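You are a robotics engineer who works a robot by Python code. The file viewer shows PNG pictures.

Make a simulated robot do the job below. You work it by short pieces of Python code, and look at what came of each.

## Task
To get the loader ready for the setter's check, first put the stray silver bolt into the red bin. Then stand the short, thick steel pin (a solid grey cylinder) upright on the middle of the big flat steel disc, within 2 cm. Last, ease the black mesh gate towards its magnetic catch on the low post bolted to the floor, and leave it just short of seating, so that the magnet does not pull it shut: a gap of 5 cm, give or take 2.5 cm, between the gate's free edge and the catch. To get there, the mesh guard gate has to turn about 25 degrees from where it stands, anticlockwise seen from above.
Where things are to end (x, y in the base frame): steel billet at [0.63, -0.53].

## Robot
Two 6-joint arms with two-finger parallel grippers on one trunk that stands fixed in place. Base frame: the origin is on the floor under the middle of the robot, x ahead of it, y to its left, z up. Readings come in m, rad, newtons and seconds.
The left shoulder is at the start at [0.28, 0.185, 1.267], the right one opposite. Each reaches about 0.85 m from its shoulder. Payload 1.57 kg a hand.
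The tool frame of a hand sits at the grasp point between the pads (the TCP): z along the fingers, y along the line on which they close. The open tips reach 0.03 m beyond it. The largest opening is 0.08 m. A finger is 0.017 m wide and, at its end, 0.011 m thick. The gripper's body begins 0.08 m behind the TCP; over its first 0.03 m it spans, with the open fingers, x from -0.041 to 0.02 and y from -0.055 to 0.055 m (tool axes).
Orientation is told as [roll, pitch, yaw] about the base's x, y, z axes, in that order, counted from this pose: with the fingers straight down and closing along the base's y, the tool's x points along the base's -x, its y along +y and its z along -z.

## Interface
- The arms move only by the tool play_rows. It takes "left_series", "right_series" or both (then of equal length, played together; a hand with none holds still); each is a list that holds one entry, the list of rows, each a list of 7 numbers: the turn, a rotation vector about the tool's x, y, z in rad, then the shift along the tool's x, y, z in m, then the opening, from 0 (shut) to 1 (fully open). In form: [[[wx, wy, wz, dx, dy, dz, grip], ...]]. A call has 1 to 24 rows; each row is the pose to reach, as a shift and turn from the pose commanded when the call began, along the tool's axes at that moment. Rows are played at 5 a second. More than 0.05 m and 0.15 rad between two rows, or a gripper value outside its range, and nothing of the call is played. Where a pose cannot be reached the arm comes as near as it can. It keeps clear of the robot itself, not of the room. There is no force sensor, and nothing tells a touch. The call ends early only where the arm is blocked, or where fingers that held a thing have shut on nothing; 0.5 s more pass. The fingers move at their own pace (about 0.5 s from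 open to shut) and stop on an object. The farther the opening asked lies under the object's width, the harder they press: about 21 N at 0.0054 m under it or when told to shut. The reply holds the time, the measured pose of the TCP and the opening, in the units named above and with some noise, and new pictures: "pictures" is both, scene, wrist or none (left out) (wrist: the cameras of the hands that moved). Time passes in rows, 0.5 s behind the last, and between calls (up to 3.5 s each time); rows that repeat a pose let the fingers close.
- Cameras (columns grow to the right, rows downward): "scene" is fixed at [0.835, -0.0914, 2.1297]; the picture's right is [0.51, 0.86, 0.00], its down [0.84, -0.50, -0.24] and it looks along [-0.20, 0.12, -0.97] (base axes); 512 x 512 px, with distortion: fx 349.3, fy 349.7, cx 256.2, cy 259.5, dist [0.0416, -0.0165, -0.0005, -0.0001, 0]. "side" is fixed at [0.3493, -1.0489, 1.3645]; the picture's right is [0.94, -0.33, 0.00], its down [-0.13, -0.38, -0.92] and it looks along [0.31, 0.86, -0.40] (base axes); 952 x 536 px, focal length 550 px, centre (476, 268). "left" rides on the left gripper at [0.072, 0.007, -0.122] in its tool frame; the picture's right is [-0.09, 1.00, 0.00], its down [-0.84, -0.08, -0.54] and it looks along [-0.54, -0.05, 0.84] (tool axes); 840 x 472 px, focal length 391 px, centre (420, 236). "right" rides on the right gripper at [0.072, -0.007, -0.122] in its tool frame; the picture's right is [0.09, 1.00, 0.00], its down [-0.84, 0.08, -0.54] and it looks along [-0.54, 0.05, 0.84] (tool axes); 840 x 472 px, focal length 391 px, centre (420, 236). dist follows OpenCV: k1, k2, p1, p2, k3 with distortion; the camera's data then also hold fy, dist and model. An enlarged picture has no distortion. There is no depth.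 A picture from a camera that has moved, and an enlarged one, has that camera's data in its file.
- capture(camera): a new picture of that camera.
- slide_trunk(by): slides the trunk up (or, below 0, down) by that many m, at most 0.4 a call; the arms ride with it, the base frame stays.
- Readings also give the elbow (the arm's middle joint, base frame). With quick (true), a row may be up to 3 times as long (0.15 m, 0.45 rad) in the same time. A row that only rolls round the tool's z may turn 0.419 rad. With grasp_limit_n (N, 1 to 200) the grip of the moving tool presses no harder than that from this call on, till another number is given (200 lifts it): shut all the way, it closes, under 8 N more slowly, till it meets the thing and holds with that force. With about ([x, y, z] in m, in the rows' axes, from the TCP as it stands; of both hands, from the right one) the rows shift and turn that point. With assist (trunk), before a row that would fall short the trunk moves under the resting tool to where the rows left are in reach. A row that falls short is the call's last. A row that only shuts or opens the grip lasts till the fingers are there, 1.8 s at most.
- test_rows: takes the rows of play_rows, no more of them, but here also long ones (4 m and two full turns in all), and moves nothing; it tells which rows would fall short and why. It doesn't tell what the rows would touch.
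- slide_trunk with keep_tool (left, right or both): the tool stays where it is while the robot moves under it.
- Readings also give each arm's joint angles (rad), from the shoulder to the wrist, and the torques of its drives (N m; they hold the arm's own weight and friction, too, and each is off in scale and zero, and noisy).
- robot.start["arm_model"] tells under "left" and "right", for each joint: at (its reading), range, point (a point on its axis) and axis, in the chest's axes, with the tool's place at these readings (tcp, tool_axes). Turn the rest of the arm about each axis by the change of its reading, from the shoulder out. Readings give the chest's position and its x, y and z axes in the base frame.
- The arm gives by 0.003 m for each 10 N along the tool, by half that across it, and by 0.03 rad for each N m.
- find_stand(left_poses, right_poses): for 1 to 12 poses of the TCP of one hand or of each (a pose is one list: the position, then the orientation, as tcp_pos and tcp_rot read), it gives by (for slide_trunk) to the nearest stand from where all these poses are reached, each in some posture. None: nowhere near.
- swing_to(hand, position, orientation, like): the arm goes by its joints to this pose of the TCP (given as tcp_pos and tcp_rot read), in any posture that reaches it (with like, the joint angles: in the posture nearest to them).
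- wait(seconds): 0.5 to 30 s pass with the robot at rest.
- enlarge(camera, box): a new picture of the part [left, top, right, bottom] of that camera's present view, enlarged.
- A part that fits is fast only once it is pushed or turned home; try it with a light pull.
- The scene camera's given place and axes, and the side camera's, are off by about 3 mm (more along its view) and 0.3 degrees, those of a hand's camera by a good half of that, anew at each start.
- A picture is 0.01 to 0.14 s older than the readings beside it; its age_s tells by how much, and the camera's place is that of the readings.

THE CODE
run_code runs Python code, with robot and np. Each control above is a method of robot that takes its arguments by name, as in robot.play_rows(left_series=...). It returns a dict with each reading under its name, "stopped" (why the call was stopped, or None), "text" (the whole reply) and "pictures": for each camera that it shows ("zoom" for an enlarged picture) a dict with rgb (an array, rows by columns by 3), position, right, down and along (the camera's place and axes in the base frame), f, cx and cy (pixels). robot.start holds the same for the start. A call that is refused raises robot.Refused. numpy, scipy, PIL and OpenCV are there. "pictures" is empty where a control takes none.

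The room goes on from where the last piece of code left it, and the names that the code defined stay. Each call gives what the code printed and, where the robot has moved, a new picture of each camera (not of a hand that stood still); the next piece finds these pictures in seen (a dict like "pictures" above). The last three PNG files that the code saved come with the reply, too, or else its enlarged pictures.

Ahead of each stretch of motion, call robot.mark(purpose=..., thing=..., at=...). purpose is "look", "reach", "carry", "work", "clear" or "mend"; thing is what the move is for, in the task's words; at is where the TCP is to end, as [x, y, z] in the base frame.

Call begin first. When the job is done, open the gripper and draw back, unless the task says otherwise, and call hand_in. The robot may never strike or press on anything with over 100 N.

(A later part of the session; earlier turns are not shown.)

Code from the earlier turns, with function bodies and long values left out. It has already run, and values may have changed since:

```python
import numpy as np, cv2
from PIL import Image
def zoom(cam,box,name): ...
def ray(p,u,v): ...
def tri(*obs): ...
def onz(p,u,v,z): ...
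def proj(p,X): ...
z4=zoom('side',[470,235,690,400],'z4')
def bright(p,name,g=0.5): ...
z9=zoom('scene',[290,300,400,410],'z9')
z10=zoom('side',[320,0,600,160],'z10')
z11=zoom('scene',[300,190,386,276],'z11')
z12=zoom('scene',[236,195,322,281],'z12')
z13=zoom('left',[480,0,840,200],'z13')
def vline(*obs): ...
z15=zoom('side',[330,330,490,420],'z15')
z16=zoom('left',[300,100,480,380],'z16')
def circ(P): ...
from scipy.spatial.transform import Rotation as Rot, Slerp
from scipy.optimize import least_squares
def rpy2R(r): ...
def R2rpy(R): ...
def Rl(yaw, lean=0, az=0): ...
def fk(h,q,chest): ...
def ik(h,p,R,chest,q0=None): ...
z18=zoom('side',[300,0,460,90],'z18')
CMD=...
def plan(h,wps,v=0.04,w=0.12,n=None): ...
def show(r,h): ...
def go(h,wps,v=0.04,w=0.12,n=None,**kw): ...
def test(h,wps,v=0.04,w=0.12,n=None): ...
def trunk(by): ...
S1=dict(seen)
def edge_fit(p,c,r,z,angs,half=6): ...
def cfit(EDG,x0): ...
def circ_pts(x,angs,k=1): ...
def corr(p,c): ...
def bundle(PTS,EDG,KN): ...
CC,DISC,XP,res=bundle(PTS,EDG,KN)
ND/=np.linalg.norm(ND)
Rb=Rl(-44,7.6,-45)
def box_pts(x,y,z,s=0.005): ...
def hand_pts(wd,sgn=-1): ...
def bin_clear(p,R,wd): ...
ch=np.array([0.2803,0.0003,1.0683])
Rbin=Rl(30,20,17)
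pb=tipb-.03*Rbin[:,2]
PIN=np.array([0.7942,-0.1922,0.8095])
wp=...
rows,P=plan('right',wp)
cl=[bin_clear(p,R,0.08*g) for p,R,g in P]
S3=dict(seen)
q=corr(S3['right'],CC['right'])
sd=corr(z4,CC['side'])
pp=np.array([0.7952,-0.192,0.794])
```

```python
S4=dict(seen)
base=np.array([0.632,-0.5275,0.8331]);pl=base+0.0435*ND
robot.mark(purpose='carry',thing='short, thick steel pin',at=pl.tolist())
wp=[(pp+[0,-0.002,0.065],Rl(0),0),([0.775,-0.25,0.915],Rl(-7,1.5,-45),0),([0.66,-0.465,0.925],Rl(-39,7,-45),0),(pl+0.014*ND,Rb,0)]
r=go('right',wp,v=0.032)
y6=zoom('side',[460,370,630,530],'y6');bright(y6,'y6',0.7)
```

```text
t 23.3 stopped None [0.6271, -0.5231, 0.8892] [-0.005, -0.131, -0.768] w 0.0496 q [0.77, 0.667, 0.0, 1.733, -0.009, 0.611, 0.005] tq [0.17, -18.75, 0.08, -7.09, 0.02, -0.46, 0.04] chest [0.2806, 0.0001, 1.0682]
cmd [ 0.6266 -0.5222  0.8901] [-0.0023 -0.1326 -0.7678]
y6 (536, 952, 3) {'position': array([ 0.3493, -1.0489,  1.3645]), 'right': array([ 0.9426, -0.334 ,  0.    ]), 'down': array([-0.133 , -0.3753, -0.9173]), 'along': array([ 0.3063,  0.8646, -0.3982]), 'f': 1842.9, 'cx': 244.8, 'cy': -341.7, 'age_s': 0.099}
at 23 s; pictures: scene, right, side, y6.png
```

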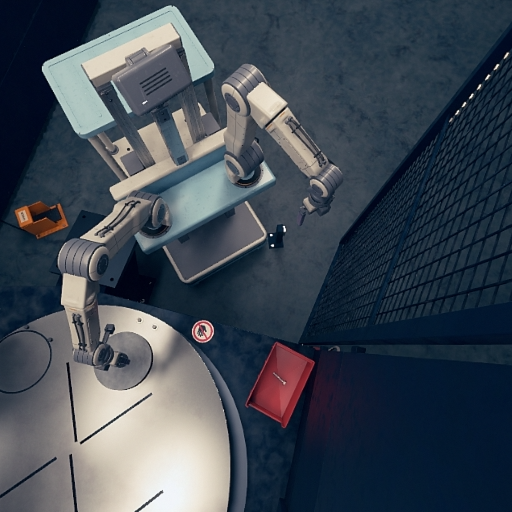

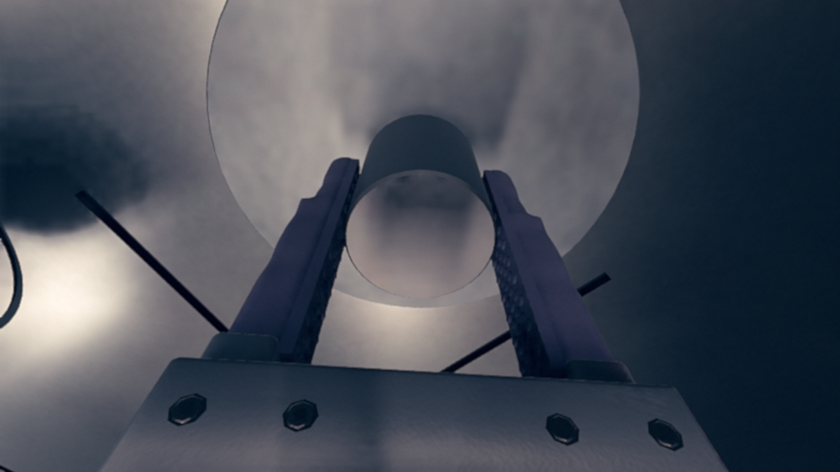

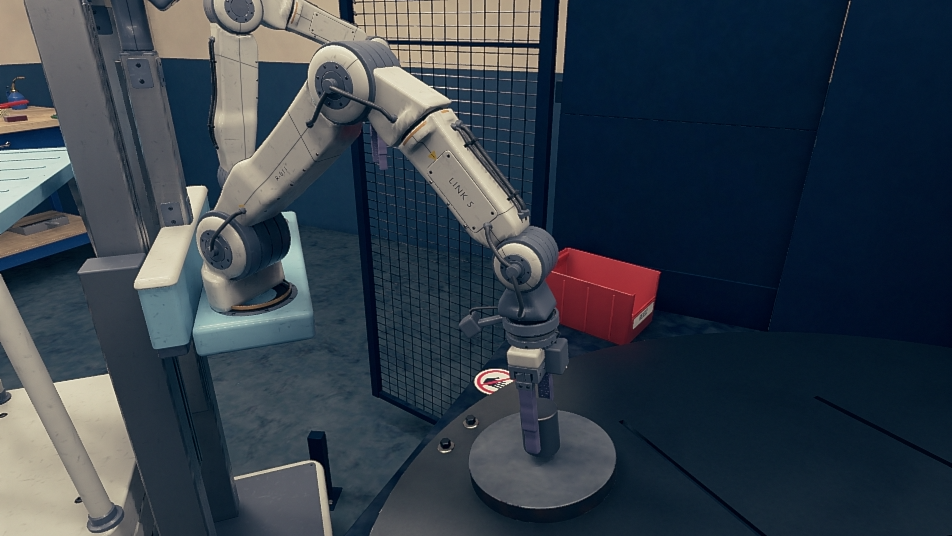

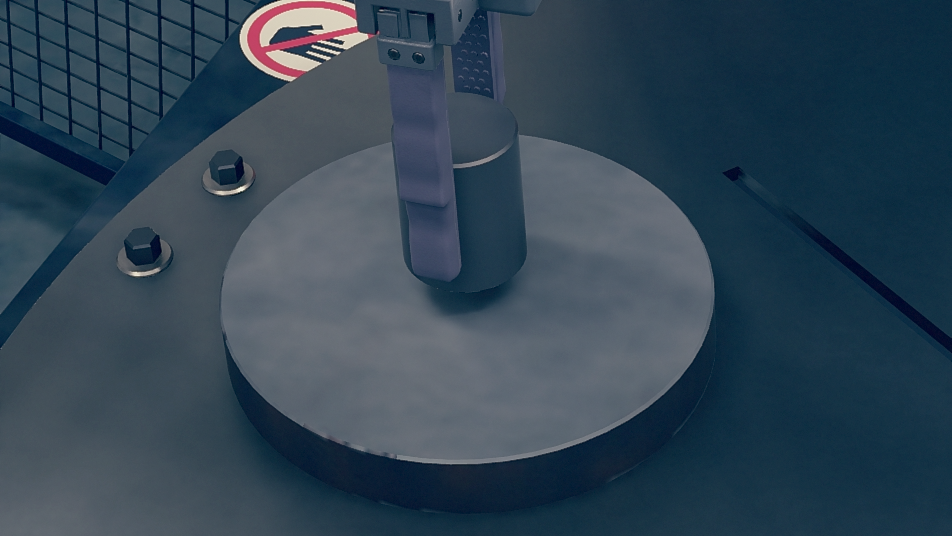

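```python
r=go('right',[(pl-0.0012*ND,Rb,0)],n=4)
y7=zoom('side',[460,370,630,530],'y7');bright(y7,'y7',0.7)
```

```text
t 24.4 stopped None [0.6292, -0.5229, 0.8776] [-0.004, -0.133, -0.768] w 0.0496 q [0.77, 0.696, 0.0, 1.733, -0.007, 0.579, 0.003] tq [-0.24, -16.35, 0.04, -6.2, 0.22, -1.04, 0.01] chest [0.2803, 0.0003, 1.0685]
cmd [ 0.628  -0.5236  0.875 ] [-0.0023 -0.1326 -0.7678]
y7 (536, 952, 3) {'position': array([ 0.3493, -1.0489,  1.3645]), 'right': array([ 0.9426, -0.334 ,  0.    ]), 'down': array([-0.133 , -0.3753, -0.9173]), 'along': array([ 0.3063,  0.8646, -0.3982]), 'f': 1842.9, 'cx': 244.8, 'cy': -341.7, 'age_s': 0.07}
at 24 s; pictures: scene, right, side, y7.png
```

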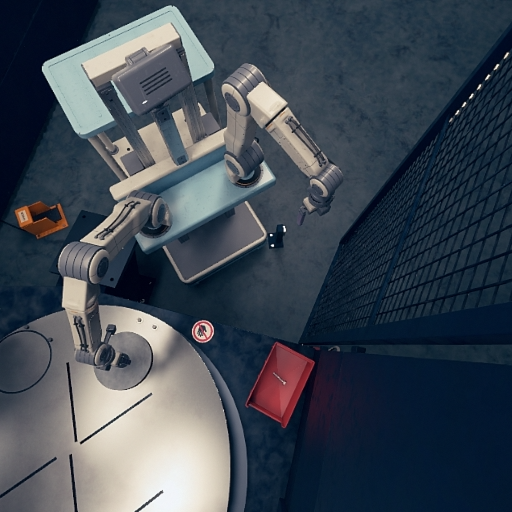

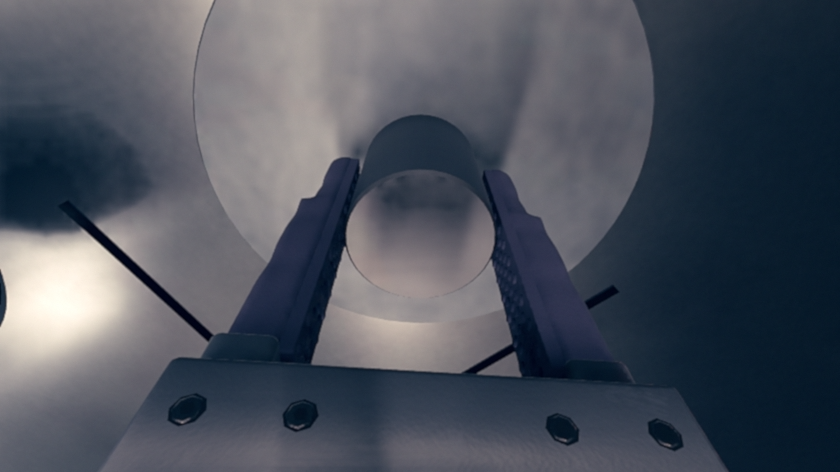

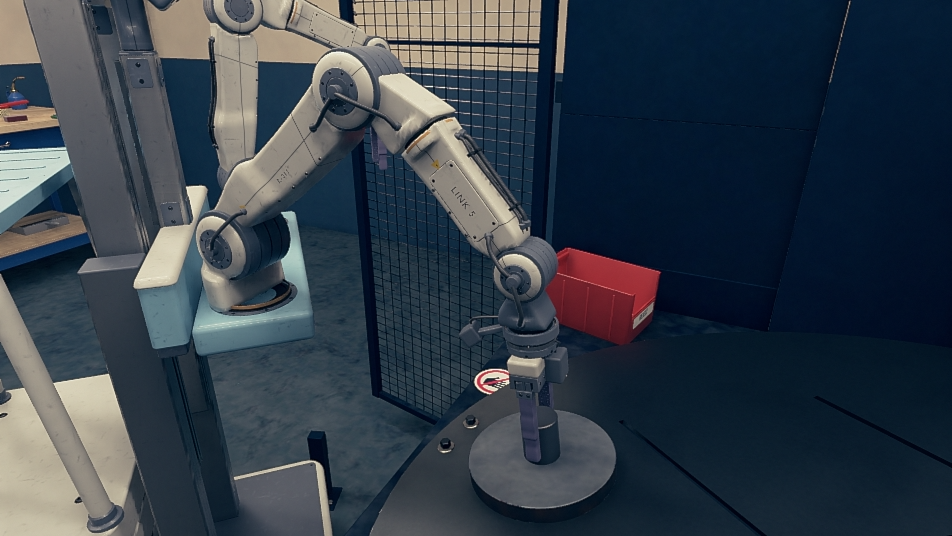

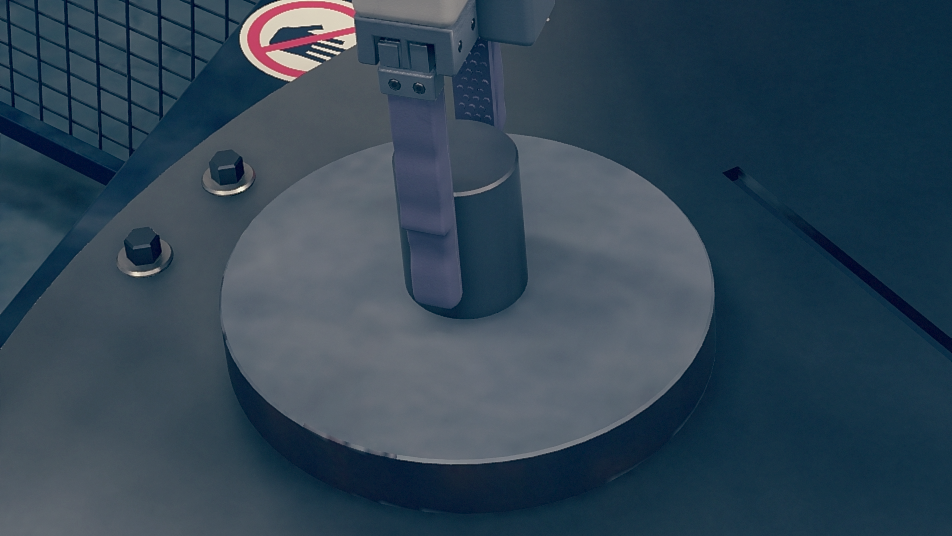

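```python
up=pl+0.14*ND
robot.mark(purpose='clear',thing='short, thick steel pin',at=up.tolist())
r=go('right',[(pl,Rb,1)],n=1)
r=go('right',[(up,Rb,1)],v=0.035)
y8=zoom('side',[460,370,630,530],'y8');bright(y8,'y8',0.7)
y9=zoom('scene',[80,320,170,410],'y9')
```

```text
t 25.3 stopped None [0.6283, -0.524, 0.8758] [-0.004, -0.136, -0.769] w 0.0795 q [0.77, 0.698, 0.0, 1.733, -0.005, 0.576, 0.002] tq [-0.15, -15.53, 0.11, -4.64, 0.05, 0.0, 0.04] chest [0.2804, 0.0003, 1.0683]
cmd [ 0.6279 -0.5235  0.8762] [-0.0023 -0.1326 -0.7678]
t 27.2 stopped None [0.6147, -0.511, 1.0136] [-0.004, -0.136, -0.769] w 0.0795 q [0.771, 0.422, 0.0, 1.676, -0.003, 0.909, -0.002] tq [-0.15, -13.26, 0.08, -6.01, 0.05, 0.0, 0.03] chest [0.2804, 0.0003, 1.0682]
cmd [ 0.6148 -0.5105  1.015 ] [-0.0023 -0.1326 -0.7678]
y8 (536, 952, 3) {'position': array([ 0.3493, -1.0489,  1.3645]), 'right': array([ 0.9426, -0.334 ,  0.    ]), 'down': array([-0.133 , -0.3753, -0.9173]), 'along': array([ 0.3063,  0.8646, -0.3982]), 'f': 1842.9, 'cx': 244.8, 'cy': -341.7, 'age_s': 0.08}
y9 (512, 512, 3) {'position': array([ 0.835 , -0.0914,  2.1297]), 'right': array([0.5101, 0.8601, 0.    ]), 'down': array([ 0.8355, -0.4954, -0.2376]), 'along': array([-0.2044,  0.1212, -0.9714]), 'f': 2005.1, 'cx': 1001.6, 'cy': -343.7, 'age_s': 0.068}
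at 27 s; pictures: scene, right, side, y8.png, y9.png
```

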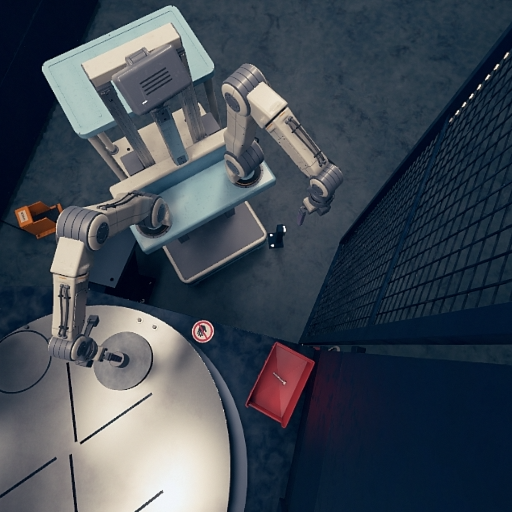

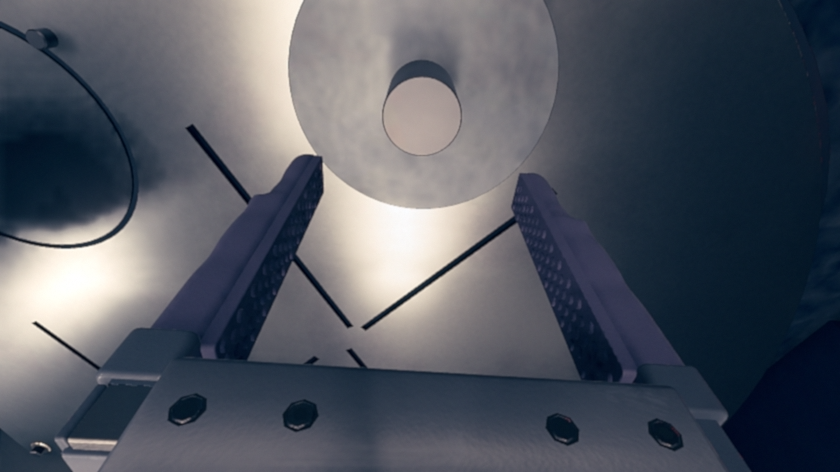

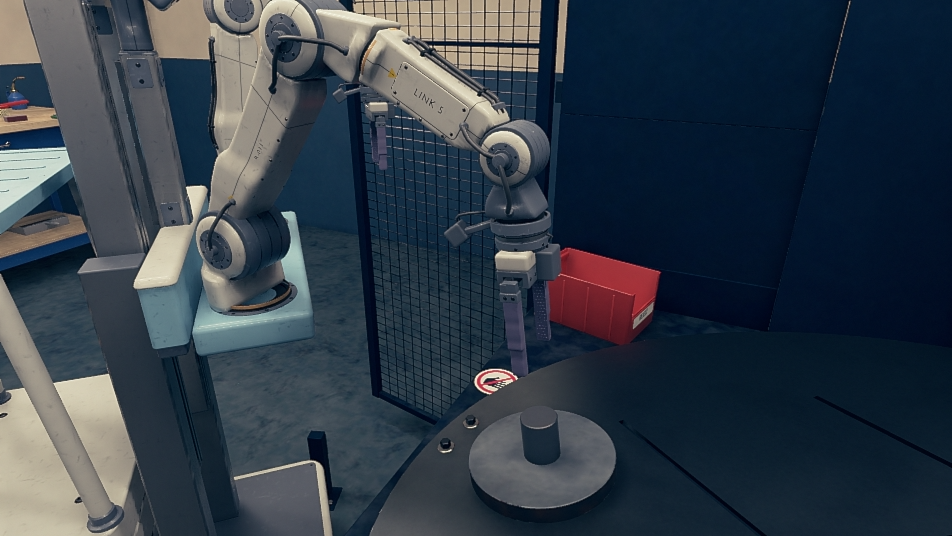

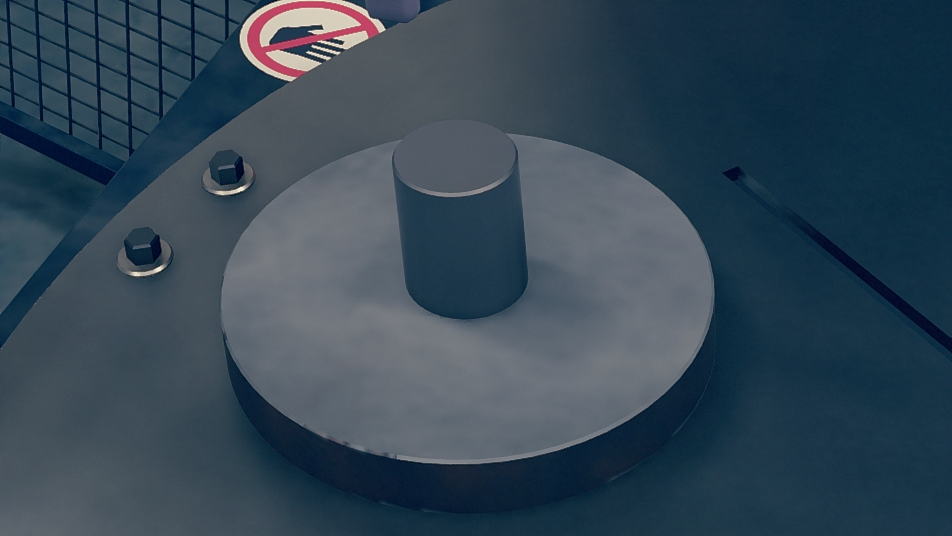

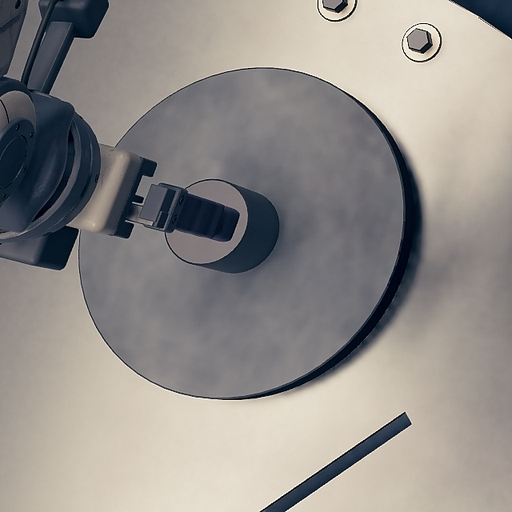

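```python
S5=dict(seen)
C=lambda n,p: corr(p,CC[n])
T=tri((C('side',y8),456,157),(C('scene',y9),206,222),(C('right',S5['right']),422,116.5));print('pin top',T,'base',T[0]-0.06*ND,'disc',DISC[:3])
def gate_corners(g):
    H=g[:2];u=np.array([np.cos(g[2]),np.sin(g[2])]);n=np.array([u[1],-u[0]]);L,w,t=g[3:6];F=H+L*u
    return dict(A=F+w/2*u-t/2*n,B=F-w/2*u-t/2*n,C=F-w/2*u+t/2*n,D=F+w/2*u+t/2*n,b=H+w/2*u-t/2*n,a=H-w/2*u-t/2*n,d=H-w/2*u+t/2*n,c=H+w/2*u+t/2*n)
def overlay(p,g,name,gam=0.45):
    a=np.ascontiguousarray((255*(p['rgb']/255.)**gam).astype(np.uint8))
    for k,xy in gate_corners(g).items():
        col={'a':(255,0,0),'b':(0,255,0),'c':(255,255,0),'d':(255,0,255)}[k.lower()]
        for z in np.arange(0.12,1.9,0.03):
            X=np.r_[xy,z]
            if (X-p['position'])@p['along']<0.03: continue
            u=proj(p,X)
            if abs(u).max()<3000: cv2.circle(a,(int(round(u[0])),int(round(u[1]))),1,col,-1)
    Image.fromarray(a).save(name+'.png')
GO=[('A','scene',z11,241,293),('A','scene',z11,470,0),('A','left',z13,840,20),('A','side',z15,250,386),('A','side',z15,217,0),('A','side',z18,229,0),('A','side',z18,273,535),
('B','scene',z11,233,318),('B','scene',z11,488,0),('B','left',z13,163,4),('B','left',z13,840,89),('B','side',z18,283,0),('B','side',z18,323,535),
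('C','side',z18,314,0),('C','side',z18,355,535),('C','side',z15,286,0),('C','left',z13,840,139),('C','scene',z11,511,30),
('b','side',z10,747,0),('b','side',z10,723,535),('d','side',z10,809,0),('d','side',z10,779,535),('a','left',z16,316,467),('b','scene',z9,49,177),('b','scene',z9,512,96),('d','scene',z9,512,208)]
def gfit(GO,g0):
    def f(g):
        K=gate_corners(g);out=[]
        for k,cn,p,u,v in GO:
            o,d=ray(C(cn,p),u,v);n=np.array([-d[1],d[0]]);n/=np.linalg.norm(n);out.append(n@(K[k]-o[:2]))
        return np.array(out)
    s=least_squares(f,g0,loss='soft_l1',f_scale=0.002);return s.x,s.fun
G,res=gfit(GO,[0.93,0.14,np.radians(124),0.62,0.04,0.04]);print(G,np.degrees(G[2]),res,gate_corners(G),sep='\n')
overlay(C('scene',z9),G,'o1');overlay(C('right',S3['right']),G,'o2');overlay(C('left',S1['left']),G,'o3')
```

```text
pin top (array([ 0.6255, -0.5231,  0.8927]), [0.0006, 0.0001, 0.0006]) base [ 0.6311 -0.5287  0.8332] disc [ 0.6309 -0.5258  0.8328]
[0.9346 0.1256 2.1754 0.6381 0.033  0.0236]
124.64258605539611
[-0.0011 -0.0009 -0.0009 -0.0015 -0.0009  0.0021  0.0008 -0.0001  0.0003 -0.     -0.0018  0.0042  0.0025  0.0008  0.0004 -0.0009 -0.002   0.0017  0.0001
  0.0001 -0.0011 -0.0007  0.0002 -0.0006  0.002   0.0005]
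{'A': array([0.5528, 0.6574]), 'B': array([0.5715, 0.6303]), 'C': array([0.5909, 0.6437]), 'D': array([0.5722, 0.6708]), 'b': array([0.9155, 0.1325]), 'a': array([0.9343, 0.1053]), 'd': array([0.9536, 0.1187]), 'c': array([0.9349, 0.1459])}
at 27 s; pictures: o1.png, o2.png, o3.png
```

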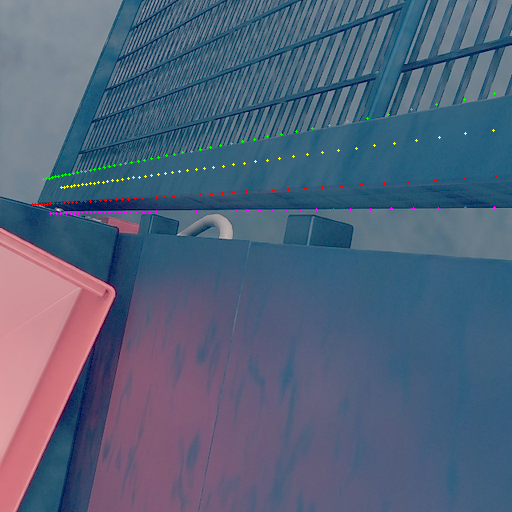

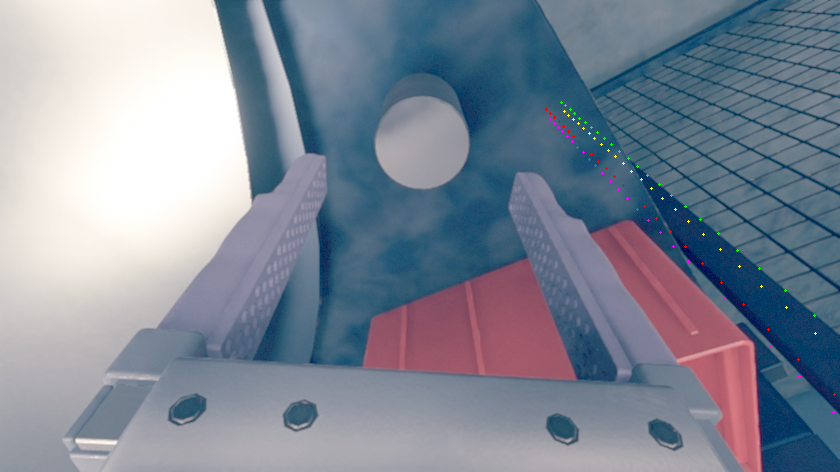

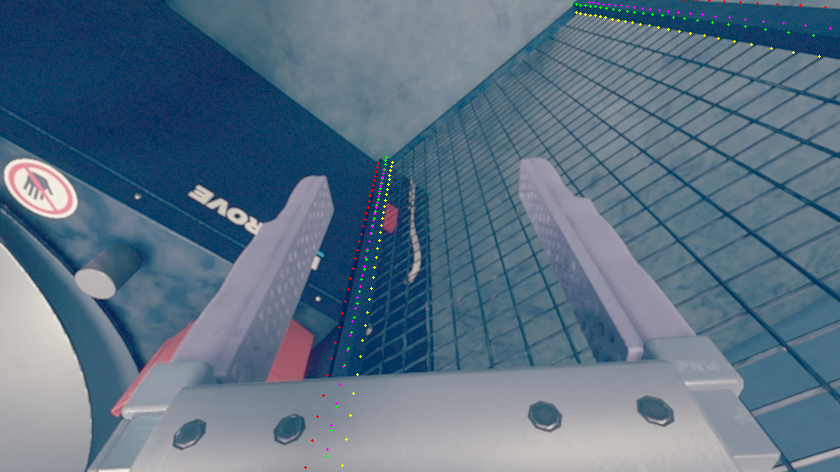

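```python
sc=C('scene',z12)
for z in(0.225,0.235): print([onz(sc,*uv,z) for uv in[(292,184),(295.5,217)]])
print('plate',[onz(sc,*uv,0.005) for uv in[(188,229),(198,320),(283,311)]])
MAG=(onz(sc,292,184,.23)+onz(sc,295.5,217,.23))[:2]/2
def gap(th,H=G[:2]):
    u=np.array([np.cos(th),np.sin(th)]);n=np.array([u[1],-u[0]]);return (H-MAG)@n-G[5]/2,(MAG-H)@u
for d in(0,23,24,25,26,29,30): print(d,gap(G[2]+np.radians(d)))
def Rgate(az,lean): return Rl(az,lean,az)
def Rgate2(az,lean): return Rl(az+180,lean,az)
def stile(d): th=G[2]+np.radians(d);return G[:2]+G[3]*np.array([np.cos(th),np.sin(th)])
print(stile(0),stile(25))
rng=np.random.default_rng(0)
for lean in(40,50,60):
  for z in(0.9,1.0):
    for a0,a1 in[(-55,-30),(-42,-28),(-30,-30)]:
        out=[]
        for d,az in[(0,a0),(25,a1)]:
            R=Rgate(az,lean);p=np.r_[stile(d),z]-0.012*R[:,2]
            out.append(ik('left',p,R,ch,[1.3,0.9,0,1.2,-0.9,1.3,-1.9]))
        print(lean,z,a0,a1,*out)
```

```text
[array([0.3393, 0.3874, 0.225 ]), array([0.3695, 0.3727, 0.225 ])]
[array([0.3419, 0.3849, 0.235 ]), array([0.3719, 0.3703, 0.235 ])]
plate [array([0.2688, 0.3201, 0.005 ]), array([0.3609, 0.277 , 0.005 ]), array([0.3984, 0.3597, 0.005 ])]
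0 (np.float64(0.32054328915874836), np.float64(0.5374145351284931))
23 (np.float64(0.0841401067826776), np.float64(0.6245442288948599))
24 (np.float64(0.07322569699558638), np.float64(0.6261232555660311))
25 (np.float64(0.06228539171073059), np.float64(0.6275115590281646))
26 (np.float64(0.05132252345108044), np.float64(0.6287087163905771))
29 (np.float64(0.018331963041528253), np.float64(0.6311499569956749))
30 (np.float64(0.007312290301848391), np.float64(0.631579467111007))
[0.5719 0.6506] [0.384  0.4481]
40 0.9 -55 -30 (array([ 1.2374,  1.4419,  0.    ,  0.2292,  0.577 ,  1.8725, -2.1362]), 0.0003) (array([ 1.6533,  0.5191,  0.    ,  2.2224,  0.6932,  0.9728, -2.7439]), 0.0)
40 0.9 -42 -28 (array([ 1.2658,  1.1517,  0.    ,  0.8455,  0.6264,  1.4968, -2.1615]), 0.0) (array([ 1.6621,  0.5118,  0.    ,  2.2393,  0.7163,  0.959 , -2.7422]), 0.0)
40 0.9 -30 -30 (array([ 1.2837,  1.0271,  0.    ,  1.1104,  0.7097,  1.2826, -2.1152]), 0.0) (array([ 1.6533,  0.5191,  0.    ,  2.2224,  0.6932,  0.9728, -2.7439]), 0.0)
40 1.0 -55 -30 (array([ 1.2402,  1.2801,  0.    ,  0.2292,  0.6135,  1.9831, -2.0406]), 0.0075) (array([ 1.6533,  0.2651,  0.    ,  2.1521,  0.594 ,  1.2334, -2.5264]), 0.0)
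40 1.0 -42 -28 (array([ 1.2658,  1.0437,  0.    ,  0.7218,  0.6292,  1.6847, -2.0255]), 0.0) (array([ 1.6621,  0.2545,  0.    ,  2.1685,  0.6097,  1.2189, -2.5147]), 0.0)
40 1.0 -30 -30 (array([ 1.2837,  0.8933,  0.    ,  1.0227,  0.6804,  1.453 , -1.9706]), 0.0) (array([ 1.6533,  0.2651,  0.    ,  2.1521,  0.594 ,  1.2334, -2.5264]), 0.0)
50 0.9 -55 -30 (array([ 1.279 ,  1.483 ,  0.    ,  0.2292,  0.7116,  1.9145, -2.143 ]), 0.0127) (array([ 1.7205,  0.6303,  0.    ,  2.1541,  0.7275,  1.1205, -2.8332]), 0.0)
50 0.9 -42 -28 (array([ 1.3096,  1.2725,  0.    ,  0.6911,  0.7535,  1.6465, -2.171 ]), 0.0) (array([ 1.7315,  0.6229,  0.    ,  2.1737,  0.7511,  1.1059, -2.8356]), 0.0)
50 0.9 -30 -30 (array([ 1.3334,  1.1061,  0.    ,  1.051 ,  0.8426,  1.3944, -2.1945]), 0.0) (array([ 1.7205,  0.6303,  0.    ,  2.1541,  0.7275,  1.1205, -2.8332]), 0.0)
50 1.0 -55 -30 (array([ 1.282 ,  1.3112,  0.    ,  0.2596,  0.7579,  2.0071, -2.0397]), 0.017) (array([ 1.7205,  0.3701,  0.    ,  2.117 ,  0.6607,  1.3498, -2.6322]), 0.0)
50 1.0 -42 -28 (array([ 1.3095,  1.1491,  0.    ,  0.605 ,  0.7757,  1.7979, -2.0244]), 0.0) (array([ 1.7315,  0.359 ,  0.    ,  2.1364,  0.6783,  1.3344, -2.6257]), 0.0)
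50 1.0 -30 -30 (array([ 1.3334,  0.9551,  0.    ,  1.0021,  0.8263,  1.5289, -2.0456]), 0.0) (array([ 1.7205,  0.3701,  0.    ,  2.117 ,  0.6607,  1.3498, -2.6322]), 0.0)
60 0.9 -55 -30 (array([ 1.314 ,  1.5298,  0.    ,  0.2292,  0.8467,  1.9579, -2.136 ]), 0.0247) (array([ 1.7703,  0.7485,  0.    ,  2.0816,  0.7486,  1.2657, -2.8983]), 0.0)
60 0.9 -42 -28 (array([ 1.3437,  1.4426,  0.    ,  0.4439,  0.8962,  1.817 , -2.1117]), 0.0) (array([ 1.7829,  0.7414,  0.    ,  2.1032,  0.7716,  1.2506, -2.9038]), 0.0)
60 0.9 -30 -30 (array([ 1.3726,  1.1994,  0.    ,  0.9747,  0.9645,  1.5151, -2.2447]), 0.0) (array([ 1.7703,  0.7485,  0.    ,  2.0816,  0.7486,  1.2657, -2.8983]), 0.0)
60 1.0 -55 -30 (array([ 1.3161,  1.3217,  0.    ,  0.346 ,  0.8894,  2.0071, -2.0558]), 0.0263) (array([ 1.7702,  0.4819,  0.    ,  2.0815,  0.7114,  1.465 , -2.7169]), 0.0)
60 1.0 -42 -28 (array([ 1.3437,  1.2816,  0.    ,  0.4433,  0.9354,  1.9156, -1.9776]), 0.0) (array([ 1.7829,  0.471 ,  0.    ,  2.1031,  0.7298,  1.449 , -2.7149]), 0.0)
60 1.0 -30 -30 (array([ 1.3726,  1.0273,  0.    ,  0.9745,  0.9636,  1.6135, -2.1031]), 0.0) (array([ 1.7702,  0.4819,  0.    ,  2.0815,  0.7114,  1.465 , -2.7169]), 0.0)
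at 27 s; pictures: none, as the robot has not moved
```

```python
def gate_clear(W,d=0):
    th=G[2]+np.radians(d);u=np.array([np.cos(th),np.sin(th)]);n=np.array([u[1],-u[0]])
    a=(W[:,:2]-G[:2])@u-G[3]/2;b=(W[:,:2]-G[:2])@n
    q=np.c_[np.abs(a)-G[3]/2-G[4]/2,np.abs(b)-G[5]/2];return (np.linalg.norm(np.maximum(q,0),axis=1)+np.minimum(q.max(1),0)).min().round(4)
def report(P,ds=None,q=None):
    for i,(p,R,g) in enumerate(P):
        d=0 if ds is None else ds[i]
        q,e=ik('left',p,R,ch,q);pts=fk('left',q,ch)[2];arm=np.vstack([np.linspace(pts[1],pts[3],20),np.linspace(pts[3],pts[5],20)])
        hp=hand_pts(0.08*g,1)
        print(p,'fing',gate_clear(p+hp[hp[:,2]>-.07]@R.T,d),'body',gate_clear(p+hp[hp[:,2]<=-.07]@R.T,d),'arm',gate_clear(arm,d),q.round(2),e)
def dirv(az): return np.array([np.cos(np.radians(az)),np.sin(np.radians(az))])
pre=np.r_[stile(0)-0.065*dirv(-47),0.905]
wpg=[([0.475,0.48,1.0],Rgate(-20,6),1),([0.485,0.655,0.925],Rgate(-40,18),1),(pre,Rgate(-47,25),1)]
P=test('left',wpg);report(P)
gp=np.r_[stile(0)-0.009*dirv(-47),0.93]
rows,P2=plan('left',wpg+[(gp,Rgate(-47,42),1)]);report(P2[-6:],q=[1.3,0.9,0,1.2,0.5,1.3,-1.9])
```

```text
15 rows; max step 0.0412 0.0961
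every row is in reach
[0.564  0.2781 1.0858] fing 0.1667 body 0.1498 arm 0.2065 [ 0.32 -0.05  0.    2.05  0.    1.15 -0.33] 0.0
[0.5482 0.2993 1.0768] fing 0.1665 body 0.1508 arm 0.2082 [ 0.4  -0.07  0.    2.1   0.    1.11 -0.45] 0.0
[0.5264 0.3314 1.0632] fing 0.1643 body 0.1508 arm 0.2096 [ 0.54 -0.07  0.    2.15  0.01  1.05 -0.65] 0.0
[0.5074 0.3641 1.0493] fing 0.1595 body 0.1485 arm 0.2088 [ 0.69 -0.05  0.    2.18  0.03  0.99 -0.85] 0.0
[0.4921 0.3972 1.0353] fing 0.1515 body 0.1433 arm 0.2051 [ 0.82 -0.    0.    2.18  0.05  0.94 -1.05] 0.0
[0.4813 0.4307 1.021 ] fing 0.1397 body 0.1343 arm 0.1977 [ 0.93  0.07  0.    2.15  0.09  0.9  -1.25] 0.0
[0.4756 0.4647 1.0065] fing 0.1234 body 0.121 arm 0.1856 [ 1.02  0.16  0.    2.09  0.12  0.87 -1.42] 0.0
[0.4751 0.4994 0.9917] fing 0.1026 body 0.1018 arm 0.1685 [ 1.09  0.27  0.    2.01  0.16  0.86 -1.57] 0.0
[0.4759 0.5364 0.9761] fing 0.0796 body 0.0801 arm 0.1488 [ 1.15  0.38  0.    1.89  0.2   0.88 -1.73] 0.0
[0.4775 0.5741 0.9601] fing 0.0556 body 0.0573 arm 0.1282 [ 1.2   0.51  0.    1.74  0.24  0.93 -1.87] 0.0
[0.48   0.6106 0.9445] fing 0.0341 body 0.0405 arm 0.118 [ 1.24  0.65  0.    1.56  0.27  1.01 -1.99] 0.0
[0.4835 0.6441 0.9299] fing 0.0292 body 0.0328 arm 0.1232 [ 1.27  0.79  0.    1.36  0.3   1.12 -2.1 ] 0.0
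[0.4956 0.673  0.9168] fing 0.0361 body 0.0421 arm 0.1296 [ 1.29  0.95  0.    1.1   0.33  1.27 -2.16] 0.0
[0.5165 0.69   0.9088] fing 0.0357 body 0.0429 arm 0.1228 [ 1.27  1.1   0.    0.83  0.36  1.42 -2.16] 0.0
[0.5275 0.6981 0.905 ] fing 0.0397 body 0.0436 arm 0.1189 [ 1.27  1.21  0.    0.63  0.38  1.53 -2.15] 0.0
[0.49   0.6667 0.9196] fing 0.0355 body 0.0407 arm 0.13 [ 1.29  0.91  0.    1.17  0.32  1.23 -2.15] 0.0
[0.52   0.6955 0.9062] fing 0.0391 body 0.0445 arm 0.121 [ 1.27  1.15  0.    0.74  0.36  1.46 -2.16] 0.0
[0.5398 0.6967 0.9061] fing 0.0278 body 0.0401 arm 0.1177 [ 1.26  1.31  0.    0.43  0.43  1.66 -2.11] 0.0
[0.5552 0.6859 0.9134] fing 0.0182 body 0.0314 arm 0.1176 [ 1.26  1.42  0.    0.23  0.53  1.79 -2.05] 0.0009
[0.5629 0.6692 0.9232] fing 0.021 body 0.021 arm 0.1183 [ 1.27  1.29  0.    0.5   0.59  1.71 -2.11] 0.0
[0.5657 0.6571 0.93  ] fing 0.0253 body 0.014 arm 0.1185 [ 1.27  1.22  0.    0.64  0.62  1.67 -2.15] 0.0
at 27 s; pictures: scene, side
```

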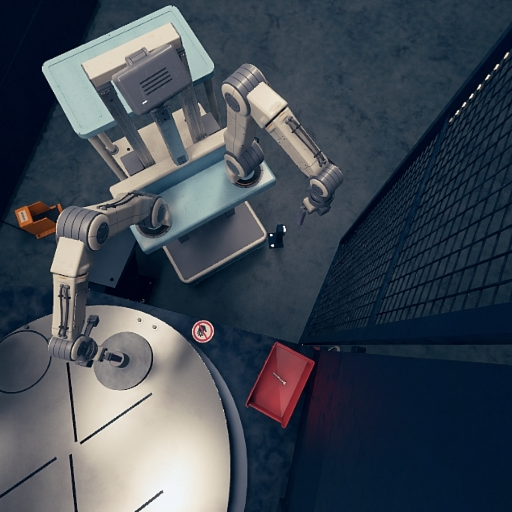

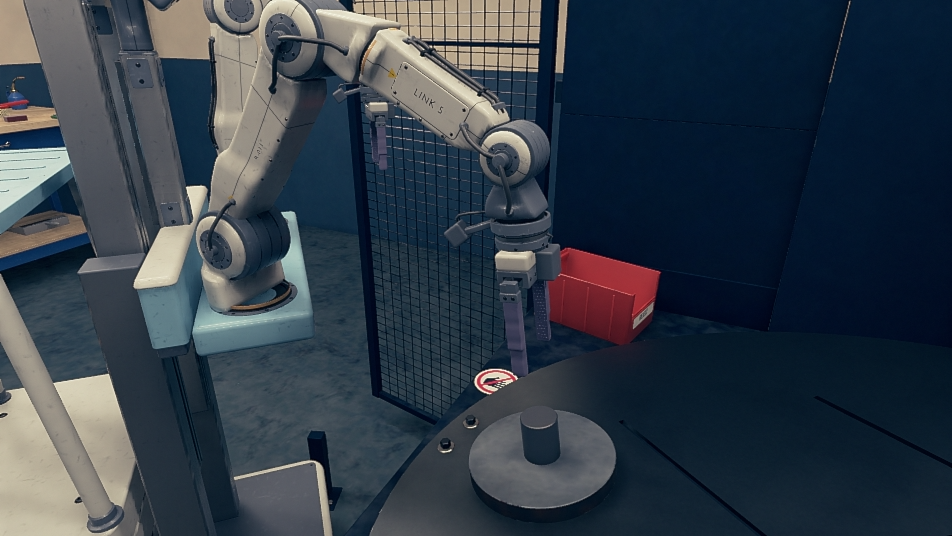

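```python
wpg=[([0.472,0.48,1.0],Rgate(-20,6),1),([0.478,0.65,0.925],Rgate(-40,18),1),(pre,Rgate(-47,25),1)]
robot.mark(purpose='reach',thing='black mesh gate',at=gp.tolist())
r=go('left',wpg)
overlay(C('left',robot.capture(camera='left')['pictures']['left']),G,'o1',0.6)
y10=zoom('scene',[300,90,430,220],'y10');overlay(C('scene',y10),G,'y10',0.6)
```

```text
t 30.9 stopped None [0.5265, 0.6983, 0.9061] [-0.004, -0.437, -0.82] w 0.0799 q [1.267, 1.215, 0.0, 0.611, 0.375, 1.548, -2.143] tq [-0.46, -19.34, -0.14, -5.82, 0.49, 0.36, 0.07] chest [0.2804, 0.0004, 1.0683]
cmd [0.5275 0.6981 0.905 ] [ 0.     -0.4363 -0.8203]
y10 (512, 512, 3) {'position': array([ 0.835 , -0.0914,  2.1297]), 'right': array([0.5101, 0.8601, 0.    ]), 'down': array([ 0.8355, -0.4954, -0.2376]), 'along': array([-0.2044,  0.1212, -0.9714]), 'f': 1388.7, 'cx': -172.5, 'cy': 666.8, 'age_s': 0.065}
at 31 s; pictures: scene, left, side, o1.png, y10.png
```

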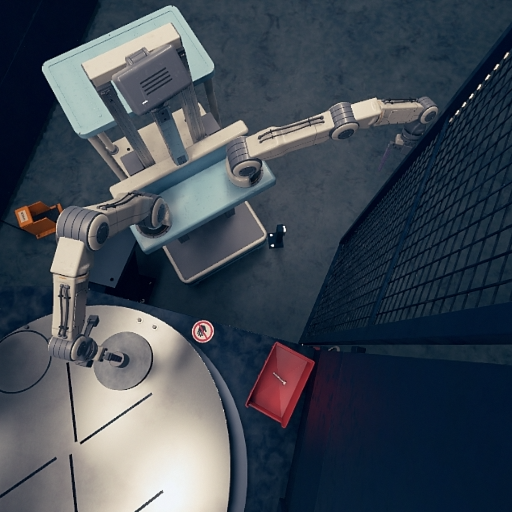

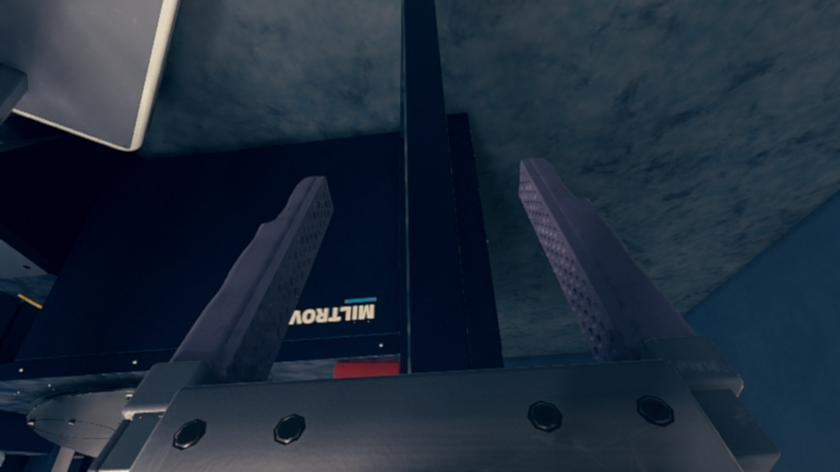

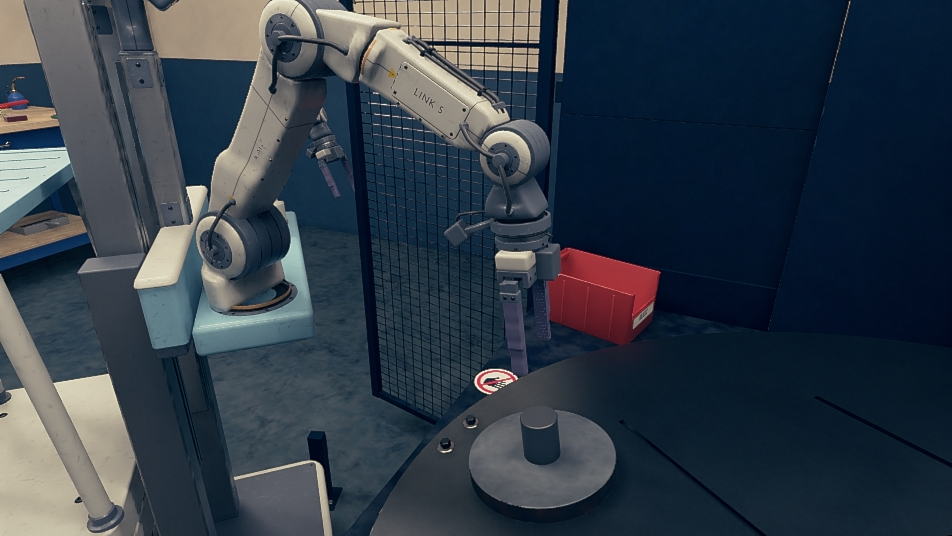

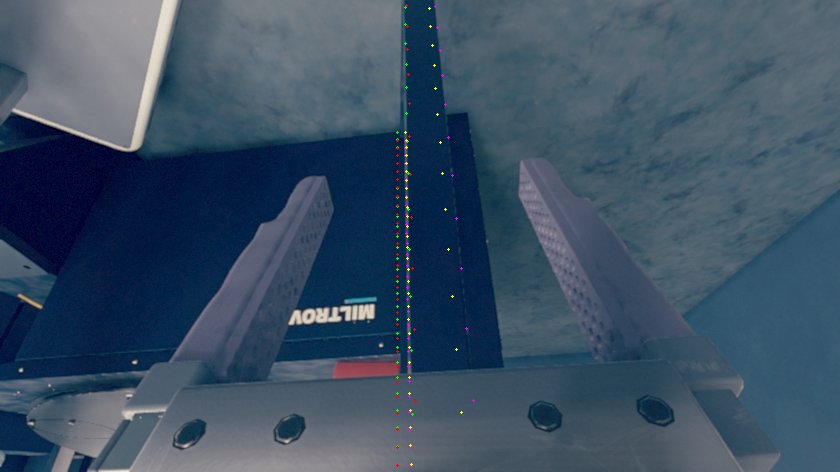

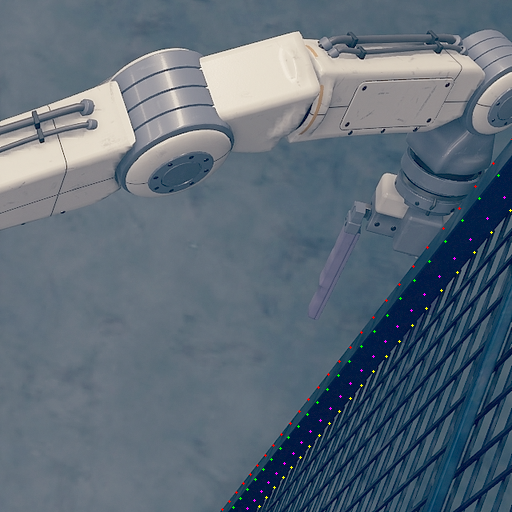

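```python
S6=dict(seen)
GO+= [('A','left',S6['left'],410,350),('D','left',S6['left'],468,350),('D','left',S6['left'],445,100)]
G,res=gfit(GO,G);print(G,np.degrees(G[2]),stile(0))
gp=np.r_[stile(0)-0.009*dirv(-47),0.935]
wp=[(gp,Rgate(-47,42),0.8)]
rows,P=plan('left',wp,v=0.02);report(P,q=[1.3,0.9,0,1.2,0.5,1.3,-1.9])
robot.mark(purpose='reach',thing='black mesh gate',at=gp.tolist())
r=go('left',wp,v=0.02)
assert r['stopped'] is None
r=go('left',[(gp,Rgate(-47,42),0)],n=1,grasp_limit_n=12)
y11=zoom('side',[270,110,430,210],'y11');bright(y11,'y11',0.6)
```

```text
[0.9346 0.1257 2.176  0.6376 0.0328 0.024 ] 124.673132493221 [0.5719 0.6501]
[0.5307 0.6946 0.9075] fing 0.0358 body 0.0416 arm 0.1193 [ 1.27  1.21  0.    0.63  0.4   1.55 -2.15] 0.0
[0.5371 0.6877 0.9125] fing 0.0281 body 0.0366 arm 0.1197 [ 1.27  1.21  0.    0.62  0.44  1.58 -2.15] 0.0
[0.5466 0.6774 0.92  ] fing 0.0219 body 0.0292 arm 0.1198 [ 1.27  1.21  0.    0.63  0.5   1.61 -2.15] 0.0
[0.5562 0.667  0.9275] fing 0.0198 body 0.0217 arm 0.1194 [ 1.27  1.21  0.    0.63  0.56  1.65 -2.15] 0.0
[0.5626 0.6601 0.9325] fing 0.0184 body 0.0167 arm 0.1189 [ 1.27  1.21  0.    0.64  0.6   1.67 -2.15] 0.0
[0.5658 0.6567 0.935 ] fing 0.0171 body 0.0141 arm 0.1185 [ 1.27  1.21  0.    0.65  0.63  1.68 -2.15] 0.0
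t 32.7 stopped None [0.5655, 0.6562, 0.9344] [0.001, -0.734, -0.823] w 0.0651 q [1.267, 1.21, 0.0, 0.651, 0.625, 1.677, -2.149] tq [-0.32, -19.98, -0.1, -5.19, 0.73, 0.31, 0.0] chest [0.2804, 0.0003, 1.0682]
cmd [0.5658 0.6567 0.935 ] [-0.     -0.733  -0.8203]
t 34.7 stopped None [0.5662, 0.6557, 0.9351] [-0.002, -0.736, -0.827] w 0.03 q [1.265, 1.215, 0.0, 0.635, 0.625, 1.686, -2.145] tq [-0.49, -18.74, 0.22, -5.29, 0.55, 0.57, 0.14] chest [0.2804, 0.0004, 1.0682]
cmd [0.5658 0.6567 0.935 ] [-0.     -0.733  -0.8203]
y11 (536, 952, 3) {'position': array([ 0.3493, -1.0489,  1.3645]), 'right': array([ 0.9426, -0.334 ,  0.    ]), 'down': array([-0.133 , -0.3753, -0.9173]), 'along': array([ 0.3063,  0.8646, -0.3982]), 'f': 2948.7, 'cx': 1151.4, 'cy': 846.9, 'age_s': 0.092}
at 35 s; pictures: scene, left, side, y11.png
```

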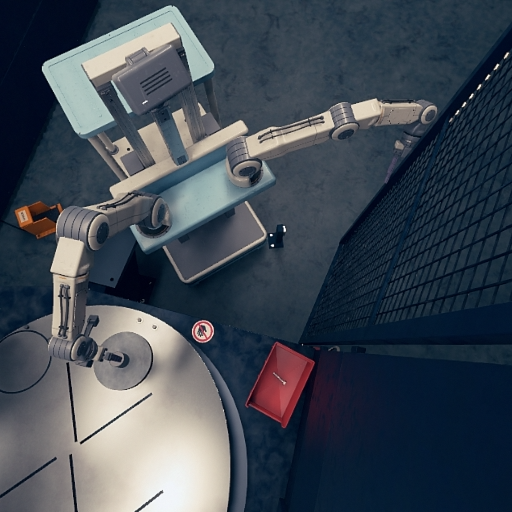

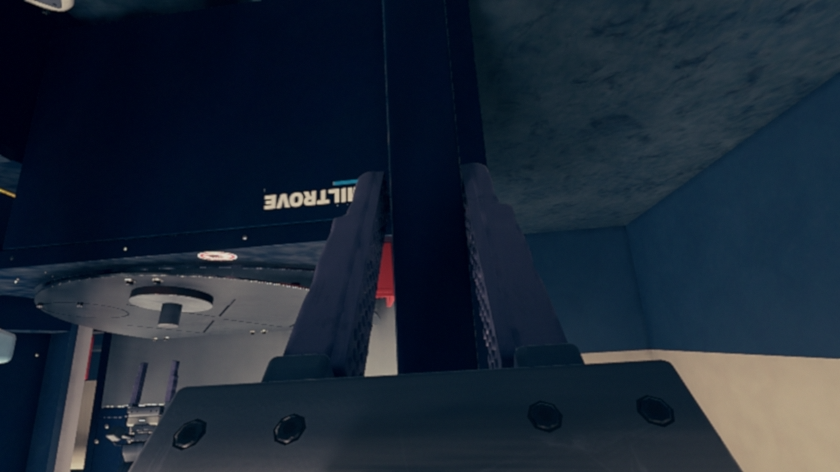

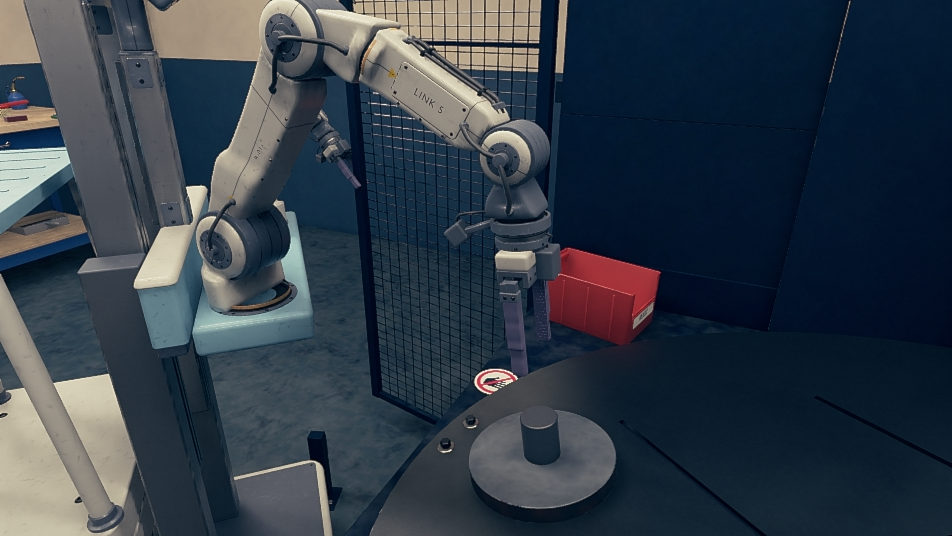

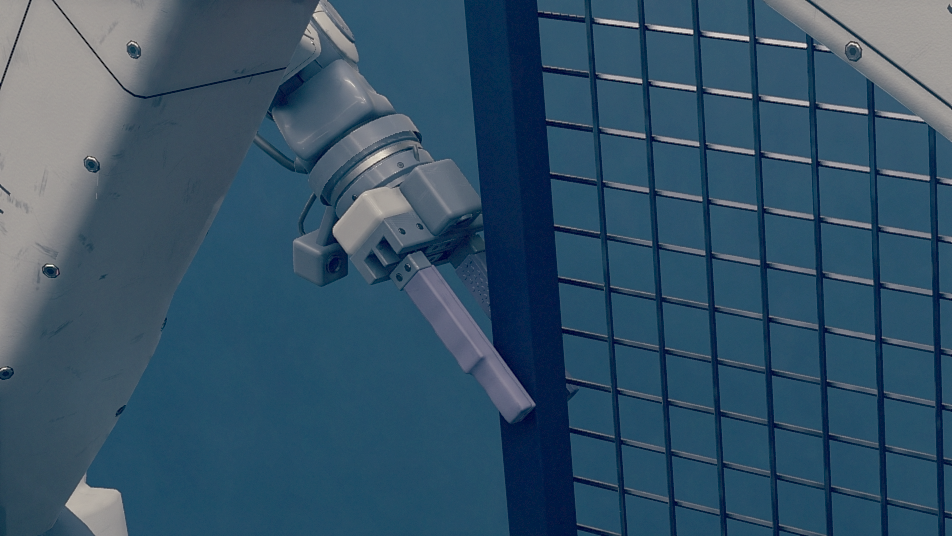

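```python
def gpose(d,g=0):
    az=-47+d*0.70;return (np.r_[stile(d)-0.009*dirv(az),0.935],Rgate(az,42),g)
N=24;t=np.arange(1,N+1)/N;ds=25.6*(3*t**2-2*t**3)
P=[gpose(d) for d in ds]
def rows_of(h,P):
    p0,Ra,_=CMD[h];return [[*map(float,Rot.from_matrix(Ra.T@R).as_rotvec()),*map(float,Ra.T@(p-p0)),float(g)] for p,R,g in P]
report(P[3::4],ds[3::4],q=[1.27,1.2,0,0.65,0.6,1.68,-2.15])
rows=rows_of('left',P);tx=robot.test_rows(left_series=[rows])['text'];print(tx)
assert 'every row is in reach' in tx
robot.mark(purpose='work',thing='black mesh gate',at=P[-1][0].tolist())
r=robot.play_rows(left_series=[rows]);CMD['left']=list(P[-1]);show(r,'left')
y12=zoom('scene',[236,180,322,266],'y12');bright(y12,'y12',0.5)
y13=zoom('side',[240,400,400,510],'y13');bright(y13,'y13',0.5)
```

```text
[0.5484 0.6443 0.935 ] fing -0.012 body 0.0142 arm 0.1185 [ 1.29  1.1   0.    0.89  0.62  1.57 -2.22] 0.0
[0.5071 0.6107 0.935 ] fing -0.012 body 0.0145 arm 0.1179 [ 1.35  0.91  0.    1.28  0.63  1.41 -2.34] 0.0
[0.4576 0.5623 0.935 ] fing -0.012 body 0.0148 arm 0.1166 [ 1.45  0.73  0.    1.65  0.65  1.27 -2.47] 0.0
[0.4137 0.5088 0.935 ] fing -0.012 body 0.0152 arm 0.1142 [ 1.55  0.59  0.    1.95  0.67  1.15 -2.59] 0.0
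[0.3839 0.4646 0.935 ] fing -0.012 body 0.0155 arm 0.111 [ 1.64  0.49  0.    2.15  0.67  1.08 -2.68] 0.0
[0.3731 0.4463 0.935 ] fing -0.012 body 0.0156 arm 0.1093 [ 1.69  0.45  0.    2.23  0.68  1.05 -2.72] 0.0
every row is in reach
t 39.8 stopped None [0.3735, 0.4466, 0.9345] [-0.003, -0.735, -0.512] w 0.0261 q [1.682, 0.456, 0.0, 2.227, 0.674, 1.058, -2.714] tq [0.2, -10.69, 0.06, -2.77, 0.13, 0.39, 0.09] chest [0.2804, 0.0003, 1.0682]
cmd [0.3731 0.4463 0.935 ] [ 0.     -0.733  -0.5075]
y12 (512, 512, 3) {'position': array([ 0.835 , -0.0914,  2.1297]), 'right': array([0.5101, 0.8601, 0.    ]), 'down': array([ 0.8355, -0.4954, -0.2376]), 'along': array([-0.2044,  0.1212, -0.9714]), 'f': 2081.8, 'cx': 120.2, 'cy': 472.5, 'age_s': 0.05}
y13 (536, 952, 3) {'position': array([ 0.3493, -1.0489,  1.3645]), 'right': array([ 0.9426, -0.334 ,  0.    ]), 'down': array([-0.133 , -0.3753, -0.9173]), 'along': array([ 0.3063,  0.8646, -0.3982]), 'f': 2680.6, 'cx': 1236.1, 'cy': -643.2, 'age_s': 0.062}
at 40 s; pictures: scene, left, side, y12.png, y13.png
```

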